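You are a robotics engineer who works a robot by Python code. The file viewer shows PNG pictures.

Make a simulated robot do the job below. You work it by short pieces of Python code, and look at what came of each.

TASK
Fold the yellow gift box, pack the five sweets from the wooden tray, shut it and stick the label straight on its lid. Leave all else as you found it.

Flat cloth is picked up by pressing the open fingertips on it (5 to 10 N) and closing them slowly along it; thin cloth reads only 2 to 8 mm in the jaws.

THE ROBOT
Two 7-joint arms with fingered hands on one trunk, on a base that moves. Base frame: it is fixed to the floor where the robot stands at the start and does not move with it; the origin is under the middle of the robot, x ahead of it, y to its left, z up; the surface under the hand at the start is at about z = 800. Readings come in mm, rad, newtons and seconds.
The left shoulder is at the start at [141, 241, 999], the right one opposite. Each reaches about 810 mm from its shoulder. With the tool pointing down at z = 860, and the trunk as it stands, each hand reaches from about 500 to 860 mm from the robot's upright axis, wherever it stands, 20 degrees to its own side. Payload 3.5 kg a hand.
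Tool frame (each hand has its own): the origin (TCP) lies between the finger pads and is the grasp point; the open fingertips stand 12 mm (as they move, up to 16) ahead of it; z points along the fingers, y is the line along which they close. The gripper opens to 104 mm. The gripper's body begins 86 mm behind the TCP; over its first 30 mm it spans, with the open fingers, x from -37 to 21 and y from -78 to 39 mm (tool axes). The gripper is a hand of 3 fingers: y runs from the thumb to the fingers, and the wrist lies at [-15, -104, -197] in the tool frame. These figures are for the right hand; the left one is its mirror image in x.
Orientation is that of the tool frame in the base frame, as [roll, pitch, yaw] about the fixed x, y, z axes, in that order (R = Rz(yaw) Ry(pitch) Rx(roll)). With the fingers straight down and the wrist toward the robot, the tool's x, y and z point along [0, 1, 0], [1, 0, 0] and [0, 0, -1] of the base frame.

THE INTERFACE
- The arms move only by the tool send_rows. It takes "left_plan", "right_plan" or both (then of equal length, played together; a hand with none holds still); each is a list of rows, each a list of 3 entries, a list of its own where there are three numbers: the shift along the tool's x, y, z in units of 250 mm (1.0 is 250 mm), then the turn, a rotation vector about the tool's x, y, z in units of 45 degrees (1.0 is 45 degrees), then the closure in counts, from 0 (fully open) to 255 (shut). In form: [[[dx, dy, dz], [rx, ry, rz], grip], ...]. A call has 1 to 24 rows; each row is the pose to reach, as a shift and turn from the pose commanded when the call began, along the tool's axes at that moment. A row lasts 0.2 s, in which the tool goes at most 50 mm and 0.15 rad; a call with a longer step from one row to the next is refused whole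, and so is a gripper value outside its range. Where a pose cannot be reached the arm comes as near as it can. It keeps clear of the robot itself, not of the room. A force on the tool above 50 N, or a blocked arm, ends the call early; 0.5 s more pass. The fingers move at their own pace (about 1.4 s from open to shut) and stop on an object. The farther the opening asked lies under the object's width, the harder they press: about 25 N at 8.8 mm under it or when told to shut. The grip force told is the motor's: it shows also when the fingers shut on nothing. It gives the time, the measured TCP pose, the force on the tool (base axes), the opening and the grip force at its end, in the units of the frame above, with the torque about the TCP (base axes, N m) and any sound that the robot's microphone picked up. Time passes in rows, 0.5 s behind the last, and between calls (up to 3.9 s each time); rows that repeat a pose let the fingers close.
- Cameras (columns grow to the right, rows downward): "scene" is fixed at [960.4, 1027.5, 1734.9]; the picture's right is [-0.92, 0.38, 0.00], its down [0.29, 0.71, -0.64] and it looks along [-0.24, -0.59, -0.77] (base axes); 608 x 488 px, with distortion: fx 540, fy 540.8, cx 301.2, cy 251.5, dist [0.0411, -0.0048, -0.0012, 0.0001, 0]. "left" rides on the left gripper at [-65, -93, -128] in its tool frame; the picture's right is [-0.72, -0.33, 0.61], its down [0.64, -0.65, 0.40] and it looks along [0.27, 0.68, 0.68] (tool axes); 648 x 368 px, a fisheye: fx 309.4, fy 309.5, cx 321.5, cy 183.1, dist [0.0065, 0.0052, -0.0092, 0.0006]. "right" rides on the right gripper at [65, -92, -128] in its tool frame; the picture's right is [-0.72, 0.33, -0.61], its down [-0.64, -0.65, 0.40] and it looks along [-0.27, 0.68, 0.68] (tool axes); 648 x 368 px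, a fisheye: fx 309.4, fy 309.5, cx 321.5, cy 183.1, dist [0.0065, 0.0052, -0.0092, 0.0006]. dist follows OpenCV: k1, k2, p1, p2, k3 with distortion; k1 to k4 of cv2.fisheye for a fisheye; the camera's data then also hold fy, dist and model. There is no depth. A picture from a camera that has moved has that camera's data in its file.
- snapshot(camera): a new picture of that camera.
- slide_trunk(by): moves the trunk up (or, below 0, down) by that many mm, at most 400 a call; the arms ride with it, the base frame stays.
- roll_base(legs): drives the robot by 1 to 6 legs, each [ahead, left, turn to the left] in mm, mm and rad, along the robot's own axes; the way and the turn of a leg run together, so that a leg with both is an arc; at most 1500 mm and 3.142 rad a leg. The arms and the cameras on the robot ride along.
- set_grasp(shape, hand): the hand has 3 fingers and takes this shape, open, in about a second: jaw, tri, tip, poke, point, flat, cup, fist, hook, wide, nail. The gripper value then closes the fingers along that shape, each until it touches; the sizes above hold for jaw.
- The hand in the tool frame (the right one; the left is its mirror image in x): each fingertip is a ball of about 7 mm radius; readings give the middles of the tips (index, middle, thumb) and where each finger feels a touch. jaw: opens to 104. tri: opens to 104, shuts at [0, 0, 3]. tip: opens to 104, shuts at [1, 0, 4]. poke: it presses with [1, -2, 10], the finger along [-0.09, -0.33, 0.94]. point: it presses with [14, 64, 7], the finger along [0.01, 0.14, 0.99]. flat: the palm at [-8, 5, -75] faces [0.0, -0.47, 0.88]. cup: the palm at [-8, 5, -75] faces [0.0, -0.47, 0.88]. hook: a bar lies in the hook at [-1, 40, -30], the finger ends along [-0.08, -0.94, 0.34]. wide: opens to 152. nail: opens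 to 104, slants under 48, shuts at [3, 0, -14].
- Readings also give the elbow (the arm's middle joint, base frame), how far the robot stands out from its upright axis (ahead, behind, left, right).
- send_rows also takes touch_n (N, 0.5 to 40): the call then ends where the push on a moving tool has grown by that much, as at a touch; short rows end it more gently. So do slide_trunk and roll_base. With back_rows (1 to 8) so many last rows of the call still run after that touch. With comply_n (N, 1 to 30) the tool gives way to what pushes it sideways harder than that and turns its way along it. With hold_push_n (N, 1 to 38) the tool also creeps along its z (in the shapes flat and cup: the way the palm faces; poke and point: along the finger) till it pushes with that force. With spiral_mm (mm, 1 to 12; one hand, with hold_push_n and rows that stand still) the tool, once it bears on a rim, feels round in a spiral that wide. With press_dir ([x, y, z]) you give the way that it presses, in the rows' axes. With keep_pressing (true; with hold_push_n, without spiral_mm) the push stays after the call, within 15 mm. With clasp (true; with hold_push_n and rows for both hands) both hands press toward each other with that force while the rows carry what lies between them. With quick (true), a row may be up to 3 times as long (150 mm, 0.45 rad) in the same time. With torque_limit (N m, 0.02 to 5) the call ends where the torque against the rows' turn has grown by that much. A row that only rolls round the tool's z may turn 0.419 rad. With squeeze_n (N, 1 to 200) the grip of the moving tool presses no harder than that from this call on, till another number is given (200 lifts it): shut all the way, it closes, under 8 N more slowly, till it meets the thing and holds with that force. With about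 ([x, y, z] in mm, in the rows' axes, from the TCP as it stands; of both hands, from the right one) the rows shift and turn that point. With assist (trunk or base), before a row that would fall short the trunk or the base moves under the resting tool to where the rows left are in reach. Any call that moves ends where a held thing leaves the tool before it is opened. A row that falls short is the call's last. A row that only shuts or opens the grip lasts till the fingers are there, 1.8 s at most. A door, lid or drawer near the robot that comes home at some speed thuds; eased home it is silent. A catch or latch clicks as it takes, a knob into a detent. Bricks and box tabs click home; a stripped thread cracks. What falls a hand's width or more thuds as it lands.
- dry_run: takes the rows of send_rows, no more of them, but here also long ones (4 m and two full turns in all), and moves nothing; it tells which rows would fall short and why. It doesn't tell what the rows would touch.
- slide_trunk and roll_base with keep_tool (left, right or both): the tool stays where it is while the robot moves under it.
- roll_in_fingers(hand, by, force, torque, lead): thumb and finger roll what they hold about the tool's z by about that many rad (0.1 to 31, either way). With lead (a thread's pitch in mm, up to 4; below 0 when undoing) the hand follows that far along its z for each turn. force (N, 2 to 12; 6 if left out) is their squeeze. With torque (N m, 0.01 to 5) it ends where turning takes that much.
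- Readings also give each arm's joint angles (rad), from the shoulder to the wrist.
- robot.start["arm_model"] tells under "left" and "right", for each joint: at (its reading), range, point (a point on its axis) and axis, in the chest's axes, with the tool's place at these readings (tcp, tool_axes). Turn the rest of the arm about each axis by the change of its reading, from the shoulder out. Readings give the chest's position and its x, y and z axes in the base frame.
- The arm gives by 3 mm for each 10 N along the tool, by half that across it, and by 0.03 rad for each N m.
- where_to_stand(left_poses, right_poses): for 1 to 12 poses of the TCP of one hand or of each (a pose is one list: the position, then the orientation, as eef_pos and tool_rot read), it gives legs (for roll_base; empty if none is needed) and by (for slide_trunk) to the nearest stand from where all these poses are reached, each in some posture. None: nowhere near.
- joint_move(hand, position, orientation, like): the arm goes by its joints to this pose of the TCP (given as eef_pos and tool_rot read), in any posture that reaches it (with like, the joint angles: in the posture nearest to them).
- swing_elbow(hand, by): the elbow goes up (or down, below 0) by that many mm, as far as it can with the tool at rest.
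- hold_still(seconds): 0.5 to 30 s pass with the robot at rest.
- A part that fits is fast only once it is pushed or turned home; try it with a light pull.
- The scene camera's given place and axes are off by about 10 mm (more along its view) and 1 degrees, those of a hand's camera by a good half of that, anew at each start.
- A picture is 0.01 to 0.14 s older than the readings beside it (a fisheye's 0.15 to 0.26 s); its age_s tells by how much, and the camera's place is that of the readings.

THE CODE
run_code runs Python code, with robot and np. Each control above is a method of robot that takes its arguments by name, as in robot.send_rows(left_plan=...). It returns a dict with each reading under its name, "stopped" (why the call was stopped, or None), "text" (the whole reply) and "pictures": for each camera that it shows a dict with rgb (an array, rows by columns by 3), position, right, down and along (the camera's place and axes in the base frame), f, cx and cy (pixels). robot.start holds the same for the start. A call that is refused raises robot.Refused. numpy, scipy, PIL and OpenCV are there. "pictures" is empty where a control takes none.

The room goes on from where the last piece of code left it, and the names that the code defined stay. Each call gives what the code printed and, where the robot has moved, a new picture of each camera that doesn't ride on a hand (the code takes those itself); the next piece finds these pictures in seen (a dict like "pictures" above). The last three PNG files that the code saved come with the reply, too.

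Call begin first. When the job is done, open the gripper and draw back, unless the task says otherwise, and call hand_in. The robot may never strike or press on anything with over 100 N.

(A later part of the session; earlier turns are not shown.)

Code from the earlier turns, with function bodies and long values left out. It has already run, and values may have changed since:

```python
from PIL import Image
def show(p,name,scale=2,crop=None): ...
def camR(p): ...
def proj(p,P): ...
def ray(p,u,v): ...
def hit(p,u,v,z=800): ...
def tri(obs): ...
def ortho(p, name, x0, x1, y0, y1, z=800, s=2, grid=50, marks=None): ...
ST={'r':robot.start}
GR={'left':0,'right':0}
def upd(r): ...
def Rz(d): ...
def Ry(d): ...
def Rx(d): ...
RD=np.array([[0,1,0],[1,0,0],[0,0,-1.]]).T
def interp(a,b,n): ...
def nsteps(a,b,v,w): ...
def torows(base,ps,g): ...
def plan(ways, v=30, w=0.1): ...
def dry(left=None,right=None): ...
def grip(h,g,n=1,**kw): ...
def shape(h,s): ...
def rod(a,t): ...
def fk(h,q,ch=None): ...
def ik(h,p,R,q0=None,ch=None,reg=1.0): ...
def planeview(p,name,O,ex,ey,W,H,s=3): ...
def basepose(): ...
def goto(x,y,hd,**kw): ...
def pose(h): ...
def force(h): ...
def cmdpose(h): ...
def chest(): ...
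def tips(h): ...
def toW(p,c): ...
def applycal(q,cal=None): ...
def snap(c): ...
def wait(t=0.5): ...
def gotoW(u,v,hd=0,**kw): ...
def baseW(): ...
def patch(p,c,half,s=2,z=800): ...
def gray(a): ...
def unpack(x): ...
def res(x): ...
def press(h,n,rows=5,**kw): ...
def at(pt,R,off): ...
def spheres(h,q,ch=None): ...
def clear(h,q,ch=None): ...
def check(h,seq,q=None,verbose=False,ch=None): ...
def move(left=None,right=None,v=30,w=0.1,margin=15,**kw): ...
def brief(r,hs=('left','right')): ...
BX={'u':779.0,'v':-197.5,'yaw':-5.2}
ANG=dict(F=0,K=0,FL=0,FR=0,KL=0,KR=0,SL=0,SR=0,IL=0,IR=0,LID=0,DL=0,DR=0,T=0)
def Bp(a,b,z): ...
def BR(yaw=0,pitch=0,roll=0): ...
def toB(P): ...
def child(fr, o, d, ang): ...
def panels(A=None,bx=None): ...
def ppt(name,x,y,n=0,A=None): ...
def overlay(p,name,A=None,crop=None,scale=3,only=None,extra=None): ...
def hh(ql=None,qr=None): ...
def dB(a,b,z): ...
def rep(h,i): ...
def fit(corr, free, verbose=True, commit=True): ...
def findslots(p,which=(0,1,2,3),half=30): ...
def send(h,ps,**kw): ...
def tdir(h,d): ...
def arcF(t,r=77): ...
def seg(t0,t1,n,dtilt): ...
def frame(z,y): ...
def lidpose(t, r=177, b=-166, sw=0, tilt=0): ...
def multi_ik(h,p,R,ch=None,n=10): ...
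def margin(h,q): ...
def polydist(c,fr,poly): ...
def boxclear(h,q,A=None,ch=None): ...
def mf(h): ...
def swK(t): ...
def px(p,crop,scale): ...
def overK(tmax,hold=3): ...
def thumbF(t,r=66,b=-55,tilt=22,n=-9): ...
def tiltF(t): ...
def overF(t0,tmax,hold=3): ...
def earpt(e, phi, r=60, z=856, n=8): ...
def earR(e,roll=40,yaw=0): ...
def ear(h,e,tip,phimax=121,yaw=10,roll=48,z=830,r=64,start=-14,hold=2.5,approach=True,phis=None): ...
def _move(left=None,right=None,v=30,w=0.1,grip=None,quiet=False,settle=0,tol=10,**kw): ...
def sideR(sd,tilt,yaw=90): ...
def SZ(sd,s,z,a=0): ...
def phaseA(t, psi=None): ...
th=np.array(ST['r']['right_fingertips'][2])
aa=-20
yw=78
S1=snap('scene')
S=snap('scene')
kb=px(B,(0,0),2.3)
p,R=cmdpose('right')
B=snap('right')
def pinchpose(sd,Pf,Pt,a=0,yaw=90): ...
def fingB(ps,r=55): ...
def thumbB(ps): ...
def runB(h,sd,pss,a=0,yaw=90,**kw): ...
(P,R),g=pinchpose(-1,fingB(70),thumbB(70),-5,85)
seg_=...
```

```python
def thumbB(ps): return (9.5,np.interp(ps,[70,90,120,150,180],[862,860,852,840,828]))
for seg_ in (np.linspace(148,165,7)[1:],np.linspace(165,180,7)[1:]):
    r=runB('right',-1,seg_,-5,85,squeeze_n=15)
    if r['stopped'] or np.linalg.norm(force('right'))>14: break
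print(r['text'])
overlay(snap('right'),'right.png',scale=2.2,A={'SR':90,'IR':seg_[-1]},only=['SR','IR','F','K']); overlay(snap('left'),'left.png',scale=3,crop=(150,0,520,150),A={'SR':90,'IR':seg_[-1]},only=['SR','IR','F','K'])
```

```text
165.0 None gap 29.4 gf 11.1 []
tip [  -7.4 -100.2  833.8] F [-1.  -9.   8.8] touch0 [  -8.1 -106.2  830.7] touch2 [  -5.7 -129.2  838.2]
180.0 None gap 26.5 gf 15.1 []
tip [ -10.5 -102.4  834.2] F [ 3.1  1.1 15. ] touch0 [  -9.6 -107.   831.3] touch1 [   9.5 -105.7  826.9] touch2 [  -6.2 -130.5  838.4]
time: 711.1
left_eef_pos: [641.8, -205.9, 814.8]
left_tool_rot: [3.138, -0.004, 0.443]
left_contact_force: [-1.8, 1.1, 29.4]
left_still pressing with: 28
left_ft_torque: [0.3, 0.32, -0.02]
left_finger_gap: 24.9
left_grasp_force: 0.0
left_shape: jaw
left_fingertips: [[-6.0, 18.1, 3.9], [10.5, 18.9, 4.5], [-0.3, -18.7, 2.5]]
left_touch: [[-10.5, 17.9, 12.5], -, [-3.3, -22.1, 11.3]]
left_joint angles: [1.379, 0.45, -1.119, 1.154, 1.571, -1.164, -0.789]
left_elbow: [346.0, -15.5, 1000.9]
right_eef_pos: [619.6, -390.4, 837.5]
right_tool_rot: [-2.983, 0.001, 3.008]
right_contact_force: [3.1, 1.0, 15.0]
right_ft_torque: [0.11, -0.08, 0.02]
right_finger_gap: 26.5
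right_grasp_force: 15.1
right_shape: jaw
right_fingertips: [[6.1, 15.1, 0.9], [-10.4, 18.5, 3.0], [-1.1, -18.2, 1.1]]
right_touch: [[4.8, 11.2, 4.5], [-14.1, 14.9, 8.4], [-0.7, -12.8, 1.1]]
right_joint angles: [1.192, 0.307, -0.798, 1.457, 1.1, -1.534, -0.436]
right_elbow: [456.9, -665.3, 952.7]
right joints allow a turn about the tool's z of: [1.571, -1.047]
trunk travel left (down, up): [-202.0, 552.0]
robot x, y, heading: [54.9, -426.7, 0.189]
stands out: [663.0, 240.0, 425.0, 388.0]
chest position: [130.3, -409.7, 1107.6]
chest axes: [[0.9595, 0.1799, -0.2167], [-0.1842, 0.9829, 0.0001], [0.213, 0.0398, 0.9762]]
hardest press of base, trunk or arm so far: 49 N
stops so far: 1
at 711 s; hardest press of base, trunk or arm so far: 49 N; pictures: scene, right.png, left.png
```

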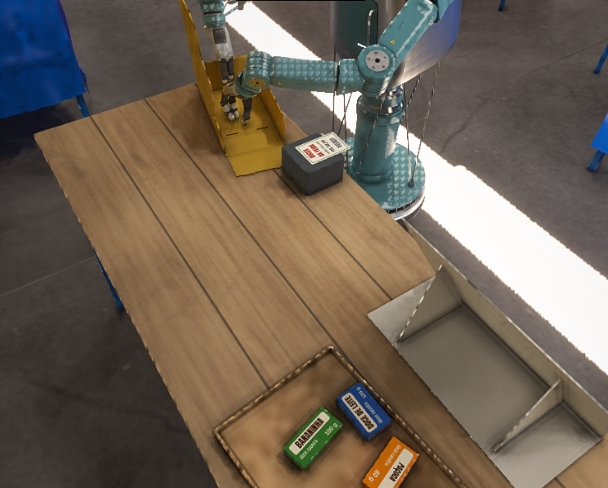

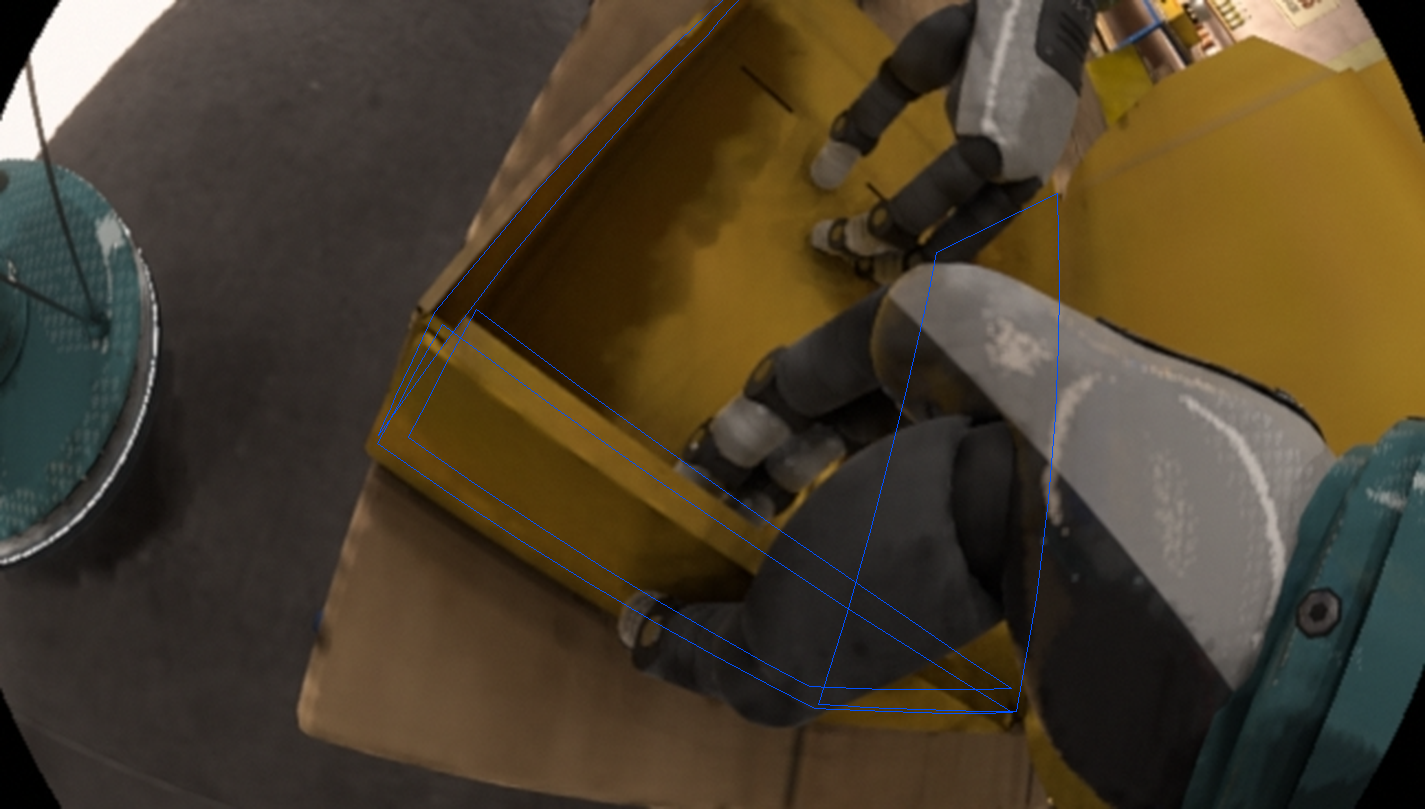

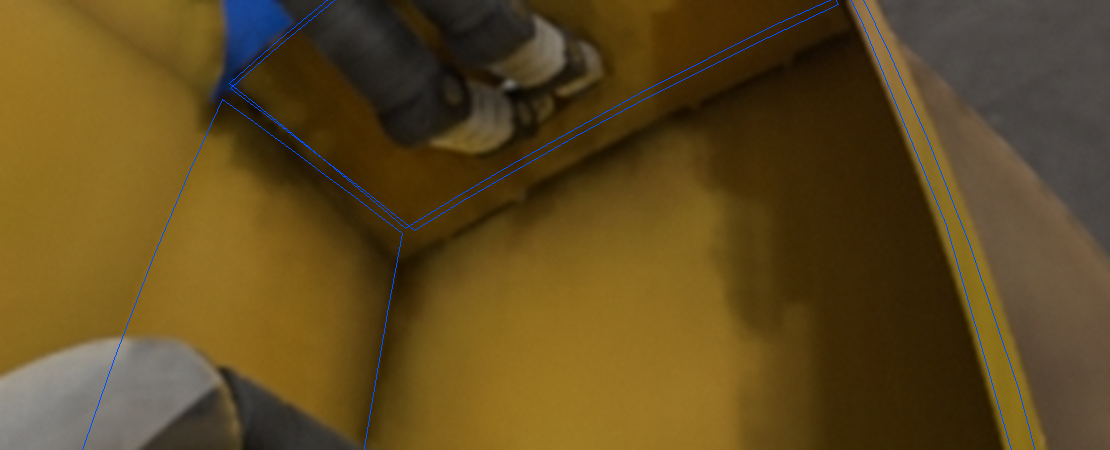

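```python
def sounds(r): return [l for l in r['text'].split('\n') if any(w in l.lower() for w in('sound','click','heard','thud','crack'))]
p,R=pose('right')
r=move(right=(p+[0,0,0.5],R),v=2,quiet=True,settle=2); print(sounds(r),r['right_finger_gap']); rep('right',0)
r=grip('right',255,n=3,squeeze_n=25); print(sounds(r),r['right_finger_gap'],r['right_grasp_force']); rep('right',0)
r=wait(1); print(sounds(r),r['right_finger_gap'],r['right_grasp_force']); rep('right',0)
overlay(snap('left'),'left.png',scale=3,crop=(150,0,520,150),A={'SR':90,'IR':180},only=['SR','IR','F','K'])
```

```text
[] 26.6
tip [  -9.3 -102.1  831.5] F [1.  1.8 8.2] touch0 [  -8.7 -106.2  829.5] touch1 [  11.1 -104.8  824.8] touch2 [  -5.  -130.2  837.2]
[] 20.4 25.0
tip [  -8.2 -110.8  832.7] F [ 1.6 -5.2  5.7] touch0 [  -9.3 -115.9  832.2] touch1 [  10.  -115.3  829.2] touch2 [  -4.4 -130.1  837.1]
[] 17.6 25.1
tip [ -11.1 -114.7  832.9] F [ 0.7 -8.6  7.5] touch0 [ -10.8 -118.7  832.6] touch1 [   5.6 -119.4  832.5] touch2 [  -6.7 -129.6  836.4]
at 715 s; hardest press of base, trunk or arm so far: 49 N; pictures: scene, left.png
```

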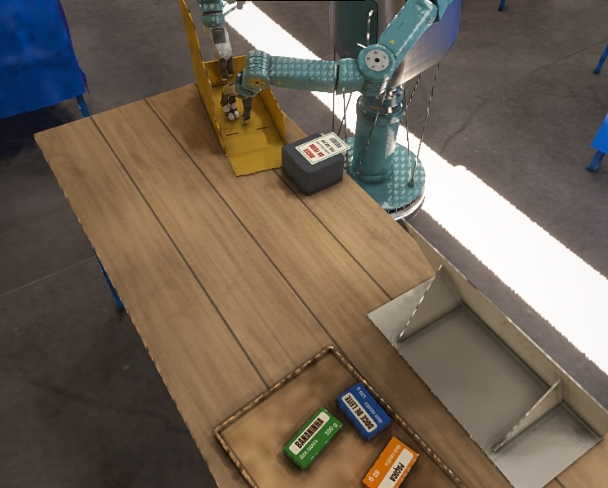

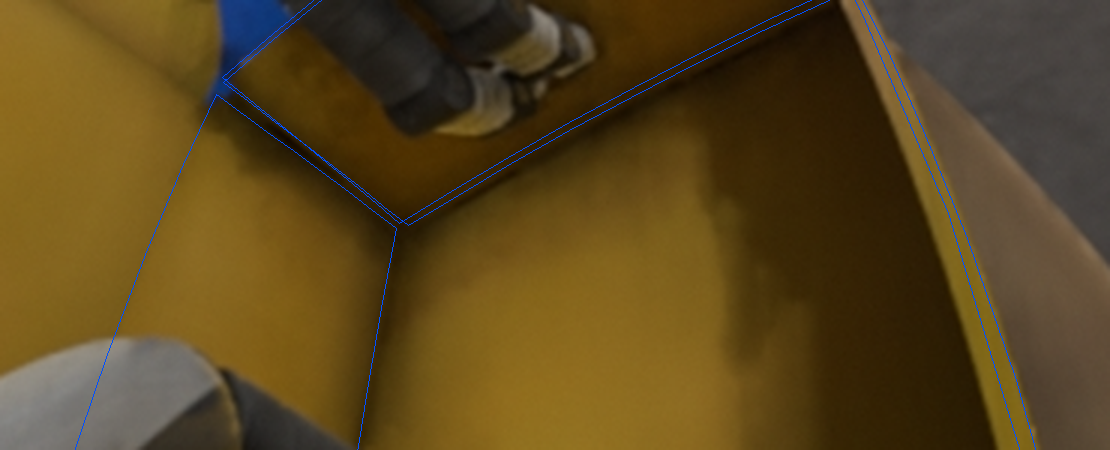

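```python
p,R=pose('right')
r=move(right=(p+dB(0,-1.5,0.5),R),v=2,quiet=True,settle=4,squeeze_n=200); print(sounds(r),r['right_finger_gap'],r['right_grasp_force']); rep('right',0)
r=wait(1.5); print(sounds(r),r['right_finger_gap'],r['right_grasp_force']); rep('right',0); print(toB(tips('right')),r['right_fingertips'])
overlay(snap('left'),'left.png',scale=3,crop=(150,0,520,150),A={'SR':90,'IR':180},only=['SR','IR','F','K'])
show(snap('right'),'right.png',2.2)
```

```text
[] 14.2 24.5
tip [ -11.2 -114.4  834.8] F [ 1.  -2.   4.2] touch0 [ -10.8 -118.9  833.7] touch1 [   6.9 -119.4  830.9] touch2 [  -6.4 -128.9  837.6]
[] 14.2 24.6
tip [ -11.2 -114.5  834.8] F [ 1.4 -3.1  3.6] touch0 [ -10.7 -118.6  834.3] touch1 [   7.1 -119.1  831.4] touch2 [  -7.6 -128.9  837.5]
[[ -11.2 -114.5  834.8]
 [   5.5 -114.1  833.3]
 [  -6.1 -133.8  837.7]] [[5.8, 8.2, 0.7], [-10.8, 10.3, 1.7], [-1.0, -10.8, 1.0]]
at 718 s; hardest press of base, trunk or arm so far: 49 N; pictures: scene, left.png, right.png
```

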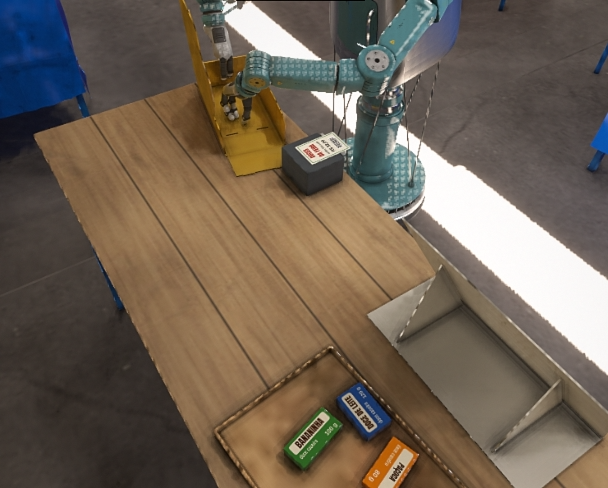

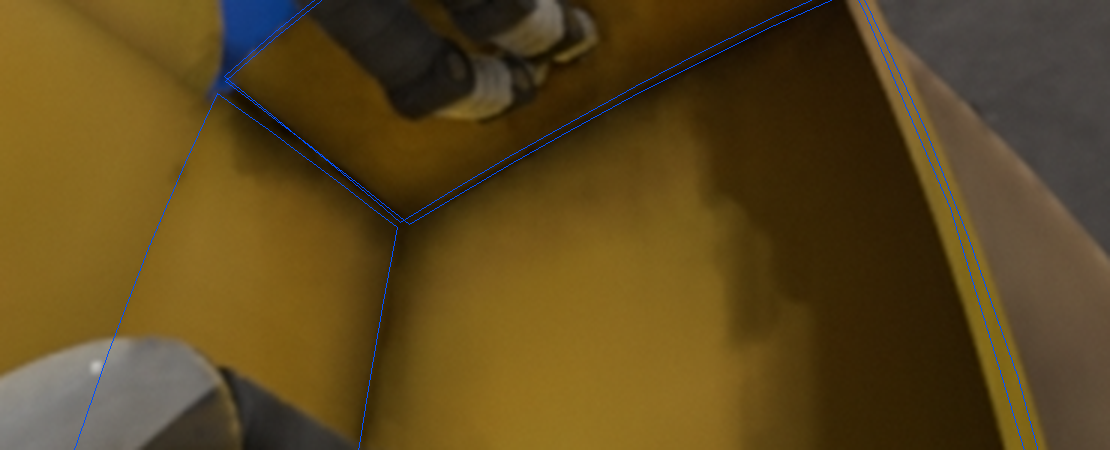

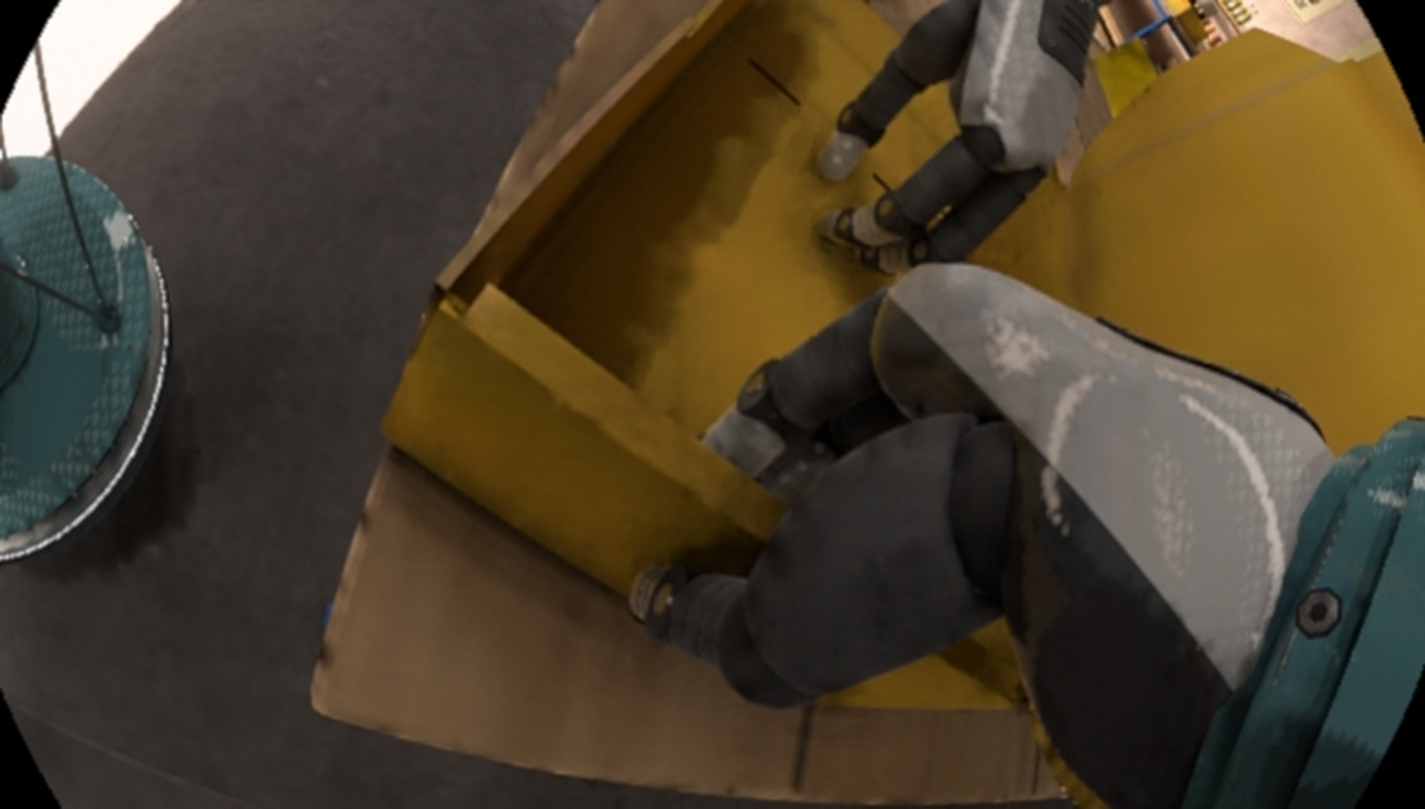

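```python
KNOWN=set(robot.start)|{'left_touch','right_touch','left_mean force','right_mean force','left_still pressing with','right_still pressing with','stops so far','hardest press of base, trunk or arm so far'}
def upd(r):
    if 'left_eef_pos' in r: ST['r']=r
    for l in r['text'].split('\n'):
        k=l.split(':')[0]
        if k not in KNOWN and 'joints allow' not in k and 'as much as was asked' not in l and l.strip(): print('   >>',l[:200])
    return r
r=grip('right',120,n=2); wait(2); rep('right',0)
overlay(snap('left'),'left.png',scale=3,crop=(150,0,520,150),A={'SR':90,'IR':180},only=['SR','IR','F','K'])
show(snap('right'),'right.png',2.2)
```

```text
tip [ -8.4 -91.4 826.5] F [-0.7 -0.2  0.7]
at 722 s; hardest press of base, trunk or arm so far: 49 N; pictures: scene, left.png, right.png
```

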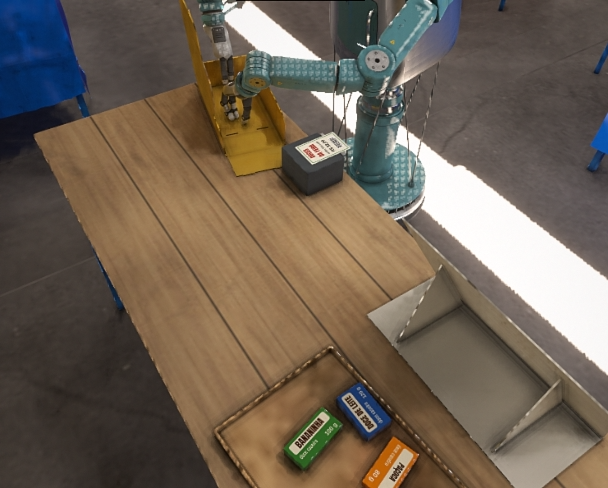

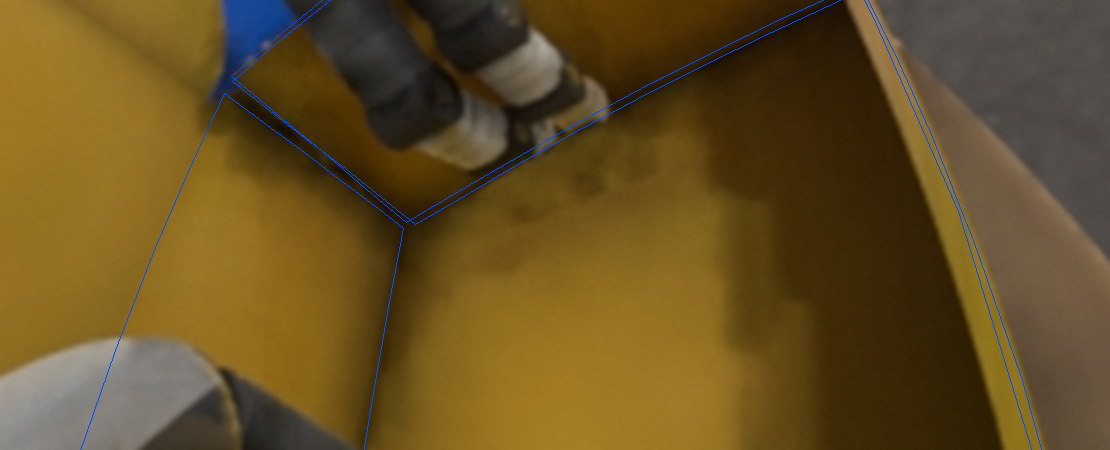

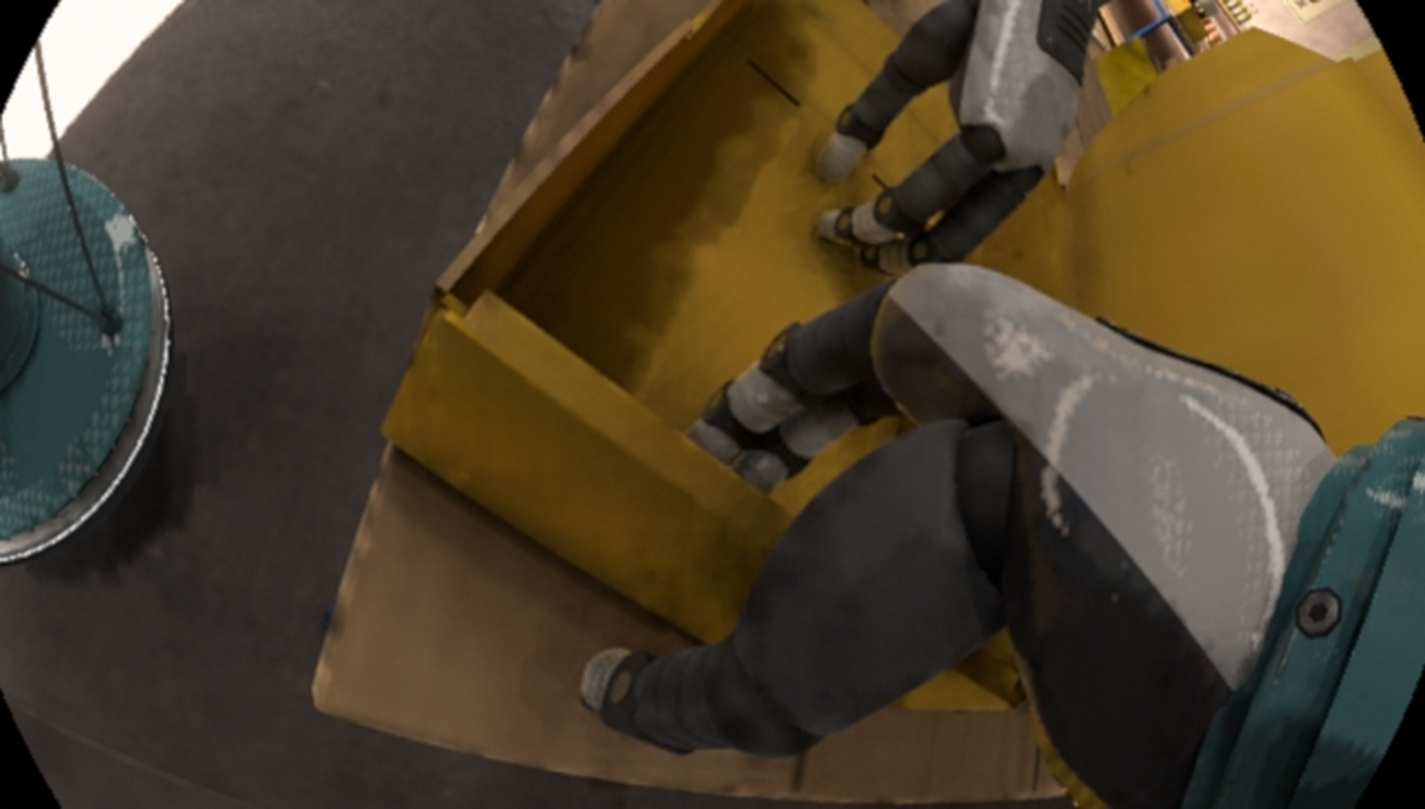

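```python
ANG.update(SR=90,IR=180,FR=90,KR=90,F=90,K=88)
S=snap('scene'); fit(findslots(S,(0,1))+findslots(snap('right'),(1,)),['u','v','yaw'])
p,R=cmdpose('left'); move(left=[(p+[0,0,60],R),(p+[-10,60,190],BR(-40))],v=25,quiet=True)
p,R=pose('right'); print(toB(p))
move(right=(Bp(-6,-121.5,840),sideR(-1,0,90)),v=5,quiet=True)
r=grip('right',255,n=3,squeeze_n=15); print(r['right_finger_gap']); rep('right',0)
def carry(h,path,dz=0,v=10):
    p,R=cmdpose(h); pb=toB(p); Rb=Rz(-BX['yaw'])@R; ws=[]
    for u_,v_,y_ in path: ws.append((np.array([u_,v_,dz])+Rz(y_)@pb,Rz(y_)@Rb))
    r=move(**{h:ws},v=v,w=0.05,quiet=True); BX.update(u=path[-1][0],v=path[-1][1],yaw=path[-1][2]); rep(h,0); return r
carry('right',[(585,-408,-10),(590,-408,5),(593,-406,18),(595,-405,30)],dz=1.5)
wait(); S=snap('scene'); fit(findslots(S,(0,1))+findslots(snap('right'),(0,1)),['u','v','yaw'],commit=False); overlay(S,'a.png',crop=(130,0,360,200),scale=5)
```

```text
{'u': np.float64(563.5), 'v': np.float64(-378.6), 'yaw': np.float64(-15.7)} res [0.5 0.2]
[  11.4 -124.2  834.6]
5.0
tip [ -15.4 -118.4  836.3] F [ 0.5 -2.1 -0.1] touch0 [ -14.6 -122.   835.8] touch1 [   3.7 -121.6  836.8] touch2 [  -7.6 -131.1  836.6]
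Traceback (most recent call last):
  File "code77", line 12, in <module>
    carry('right',[(585,-408,-10),(590,-408,5),(593,-406,18),(595,-405,30)],dz=1.5)
    ~~~~~^^^^^^^^^^^^^^^^^^^^^^^^^^^^^^^^^^^^^^^^^^^^^^^^^^^^^^^^^^^^^^^^^^^^^^^^^^
  File "code77", line 11, in carry
    r=move(**{h:ws},v=v,w=0.05,quiet=True); BX.update(u=path[-1][0],v=path[-1][1],yaw=path[-1][2]); rep(h,0); return r
  File "code23", line 31, in move
    if wv[0]<min(margin,now-2) or err>8: raise RuntimeError('guard: %s clearance %.0f %s, ik err %.1f q=%s'%(h,*wv,err,np.round(q,2).tolist()))
                                         ^^^^^^^^^^^^^^^^^^^^^^^^^^^^^^^^^^^^^^^^^^^^^^^^^^^^^^^^^^^^^^^^^^^^^^^^^^^^^^^^^^^^^^^^^^^^^^^^^^^^^^
RuntimeError: guard: right clearance 105 palm/table, ik err 26.1 q=[1.64, -0.03, -0.93, 0.2, 1.51, -1.6, -1.88]
at 729 s; hardest press of base, trunk or arm so far: 49 N; pictures: scene
```

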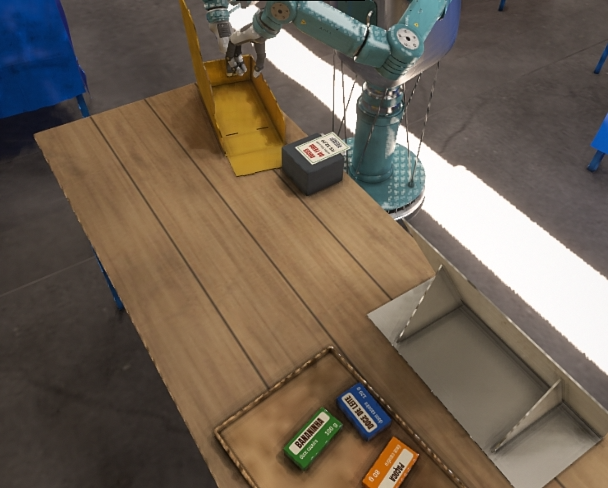

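```python
BX.update(u=571,v=-381,yaw=-13)
r=upd(robot.roll_base(legs=[[55,-90,0.15]],keep_tool='right')); brief(r); print(baseW())
wait(); S=snap('scene'); A=snap('left'); overlay(S,'a.png',crop=(160,0,330,190),scale=6); overlay(A,'left.png',scale=2.3)
```

```text
t=731.9 stopped=None
 l p=[ 614.5 -249.6  987.7] z=[-0.0, 0.0, -1.0] y=[0.68, -0.74, -0.0] F=[-0.6 -0.6  0.3] gap=22.1 gf=0.2 elb=[ 323.  -51. 1075.]
 r p=[ 523.  -489.5  840.4] z=[0.0, -0.0, -1.0] y=[0.27, 0.96, -0.0] F=[-0.7 -3.9 -0.3] gap=3.9 gf=15.0 elb=[ 396. -810.  906.]
  right_touch: [[2.0, -0.2, 3.6], [-9.4, -0.3, 3.2], [-1.4, -11.3, 3.7]]
[  38.6 -508.8    9.1]
at 732 s; hardest press of base, trunk or arm so far: 49 N; pictures: scene, a.png, left.png
```

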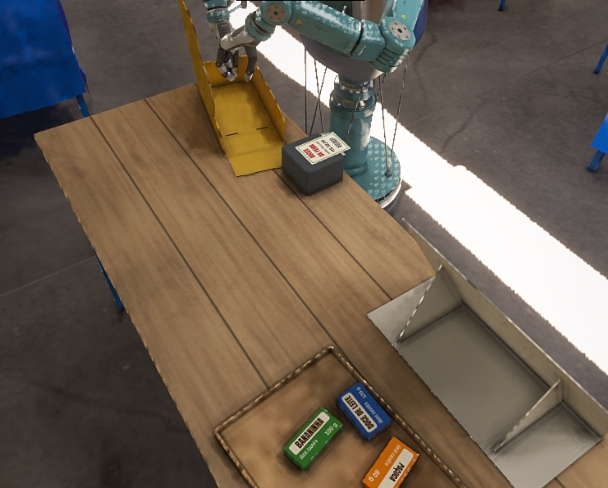

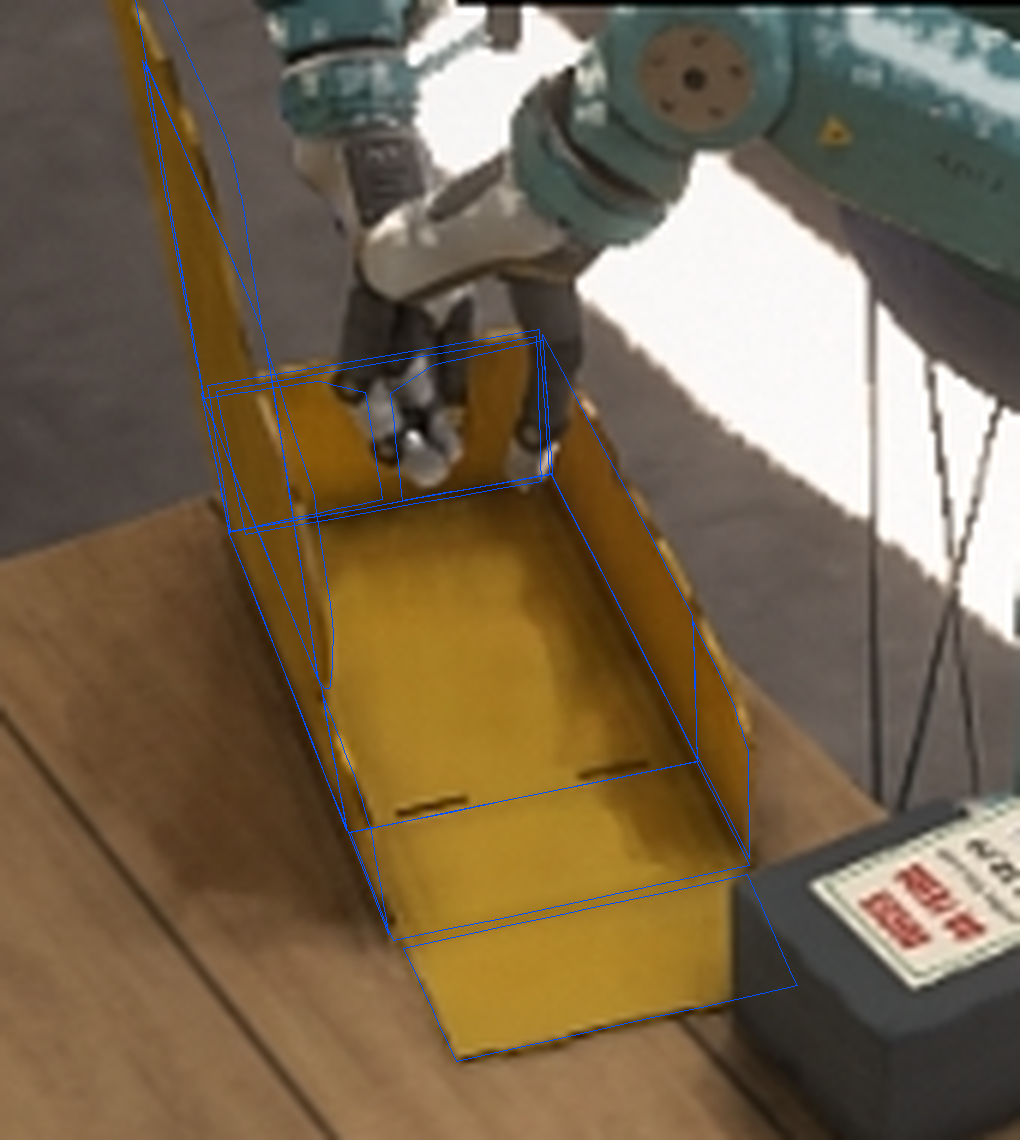

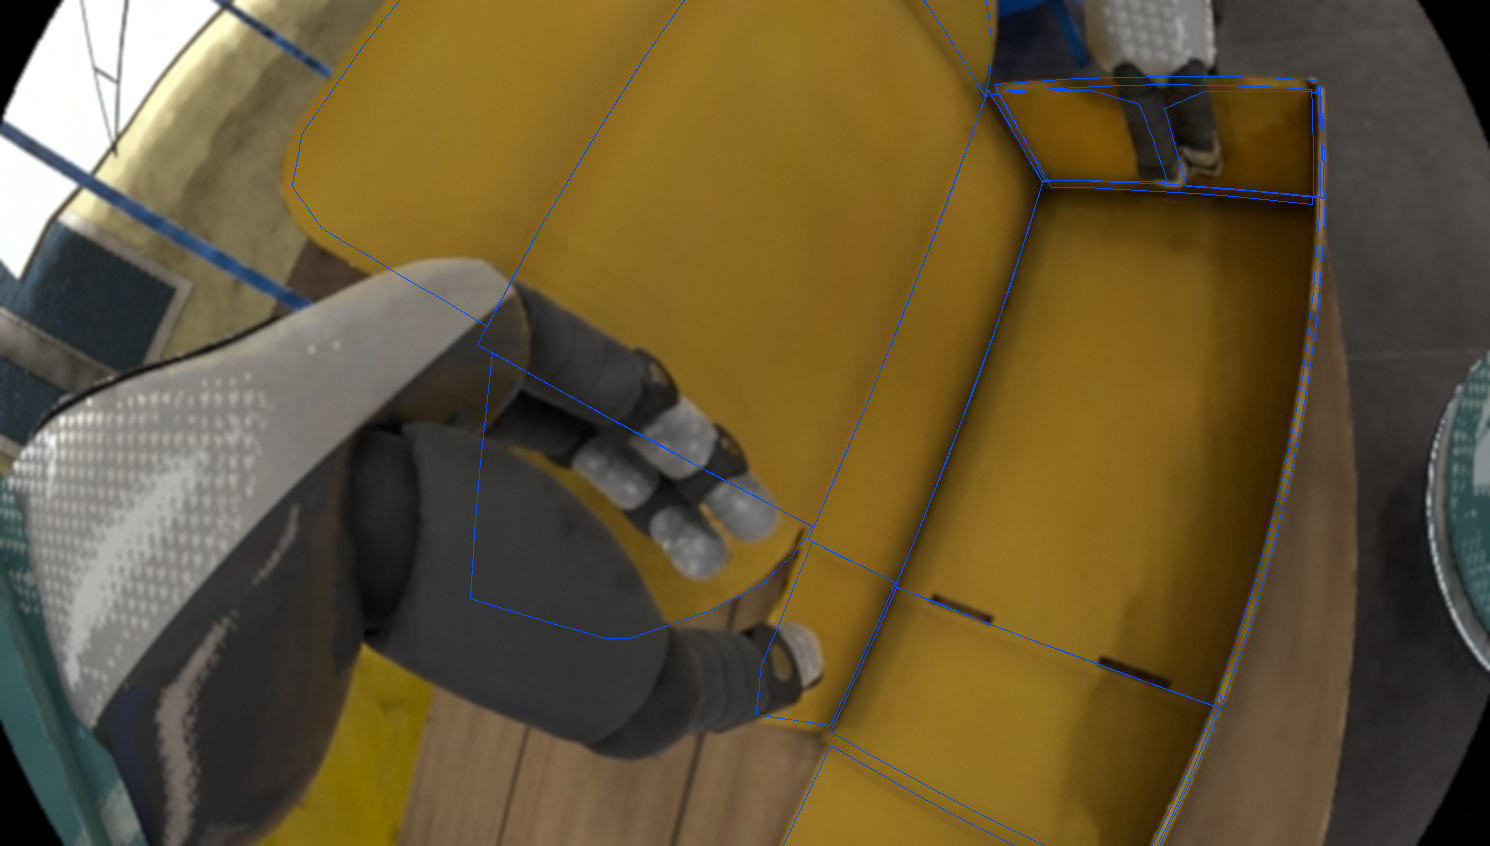

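```python
BX.update(u=571.5,v=-379.5,yaw=-12.8)
move(left=[(np.array([560,-120,1040.]),Rz(-35)@RD),(np.array([470,0,1060.]),Rz(-25)@RD)],v=25)
carry('right',[(585,-408,-10),(590,-408,5),(593,-406,18),(595,-405,30)],dz=1.5)
wait(); S=snap('scene'); A=snap('left'); overlay(S,'a.png',crop=(130,0,360,200),scale=5); overlay(A,'left.png',scale=2.3)
```

```text
t=735.5 stopped=None
 l p=[ 470.7   -1.3 1059.6] z=[0.01, -0.0, -1.0] y=[0.91, -0.42, 0.0] F=[ 0.2 -0.   0.2] gap=22.1 gf=0.0 elb=[ 144.   41. 1104.]
  right_touch: [[4.9, -0.4, 4.0], [-10.5, -0.1, 4.0], [0.3, -9.9, 1.7]]
   >> heard: click, click
tip [ -25.1 -115.1  837.9] F [ 0.1 -0.2 -0.2] touch0 [ -24.8 -119.4  838. ] touch1 [  -7.6 -115.6  838.1] touch2 [ -19.7 -128.6  839.5]
at 741 s; hardest press of base, trunk or arm so far: 49 N; pictures: scene, a.png, left.png
```

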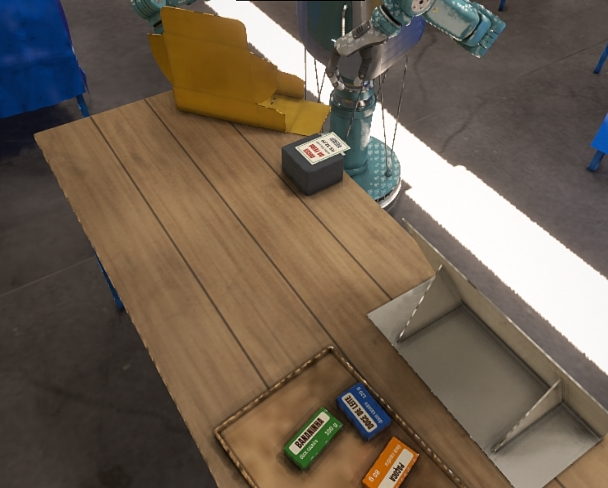

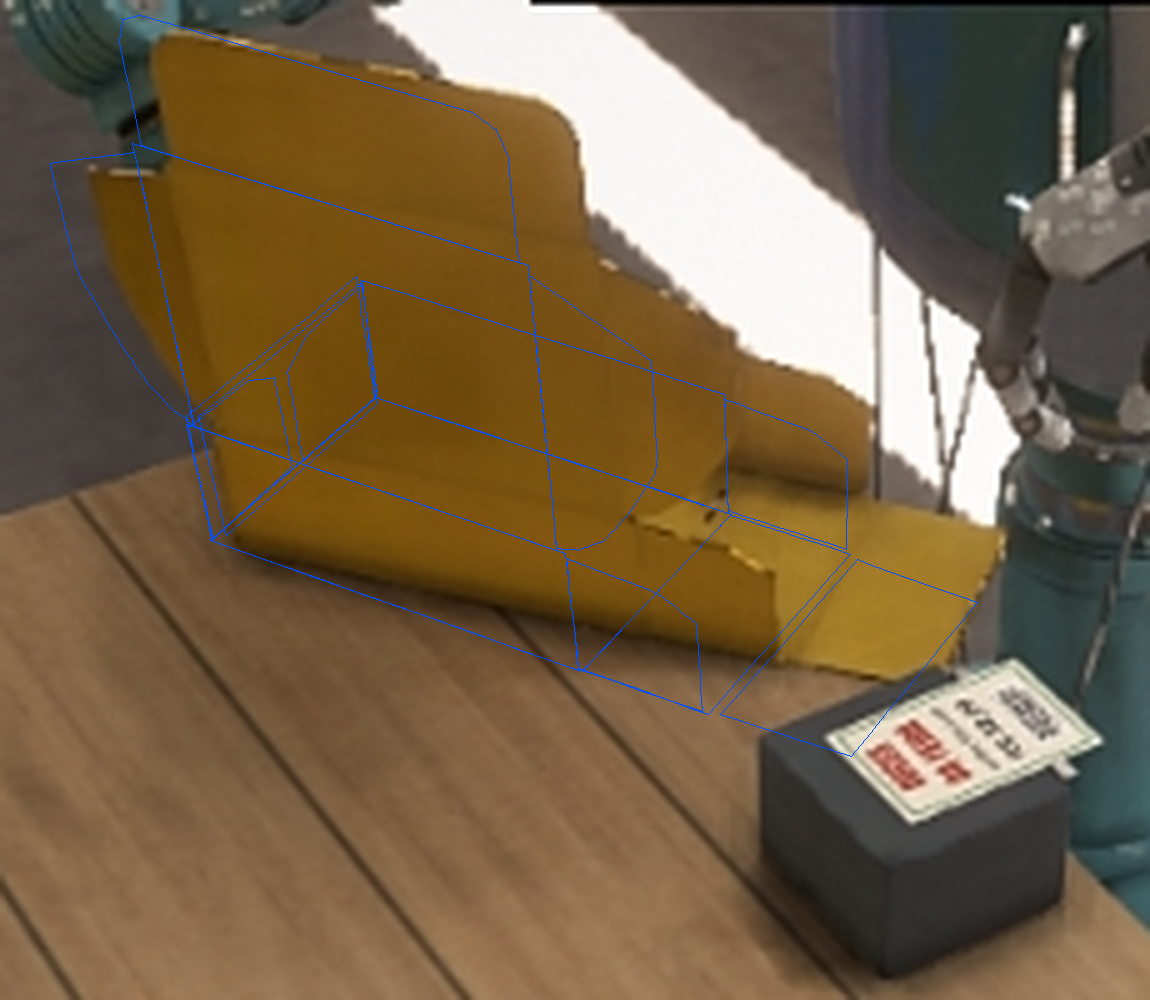

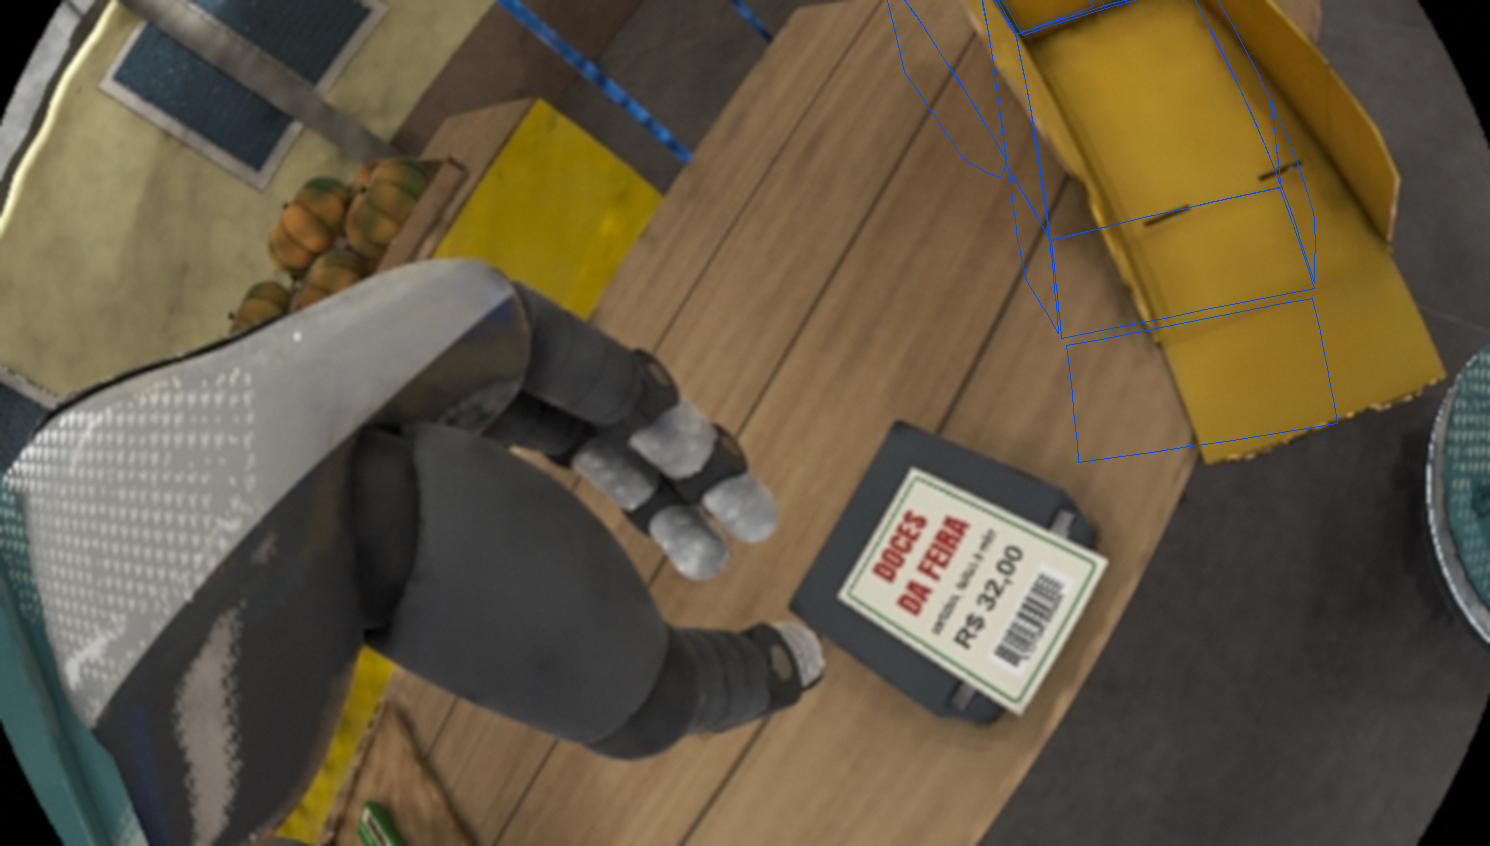

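```python
ka=px(A,(0,0),2.3); k=px(S,(130,0),5)
fit([ka('floor',43.5,119,1167,216),ka('floor',-43.5,119,1281,171),ka('IL',78,-76,1208,465),ka('IL',78,76,1446,378),k('floor',83,-124,236,546),k('KL',78,1.5,778,662)],['u','v','yaw','SL'])
B=snap('right'); overlay(B,'right.png',scale=2.3); overlay(S,'a.png',crop=(130,0,360,200),scale=5); print(toB(tips('right')),ST['r']['right_finger_gap'])
```

```text
{'u': np.float64(574.2), 'v': np.float64(-414.5), 'yaw': np.float64(40.2), 'SL': np.float64(-1.0)} res [0.3 0.1 0.1 0.4 0.8 0.1]
[[ -21.3 -115.3  838.4]
 [  -7.1 -114.9  837.8]
 [ -20.  -135.7  839.2]] 2.2
at 741 s; hardest press of base, trunk or arm so far: 49 N; pictures: right.png, a.png
```

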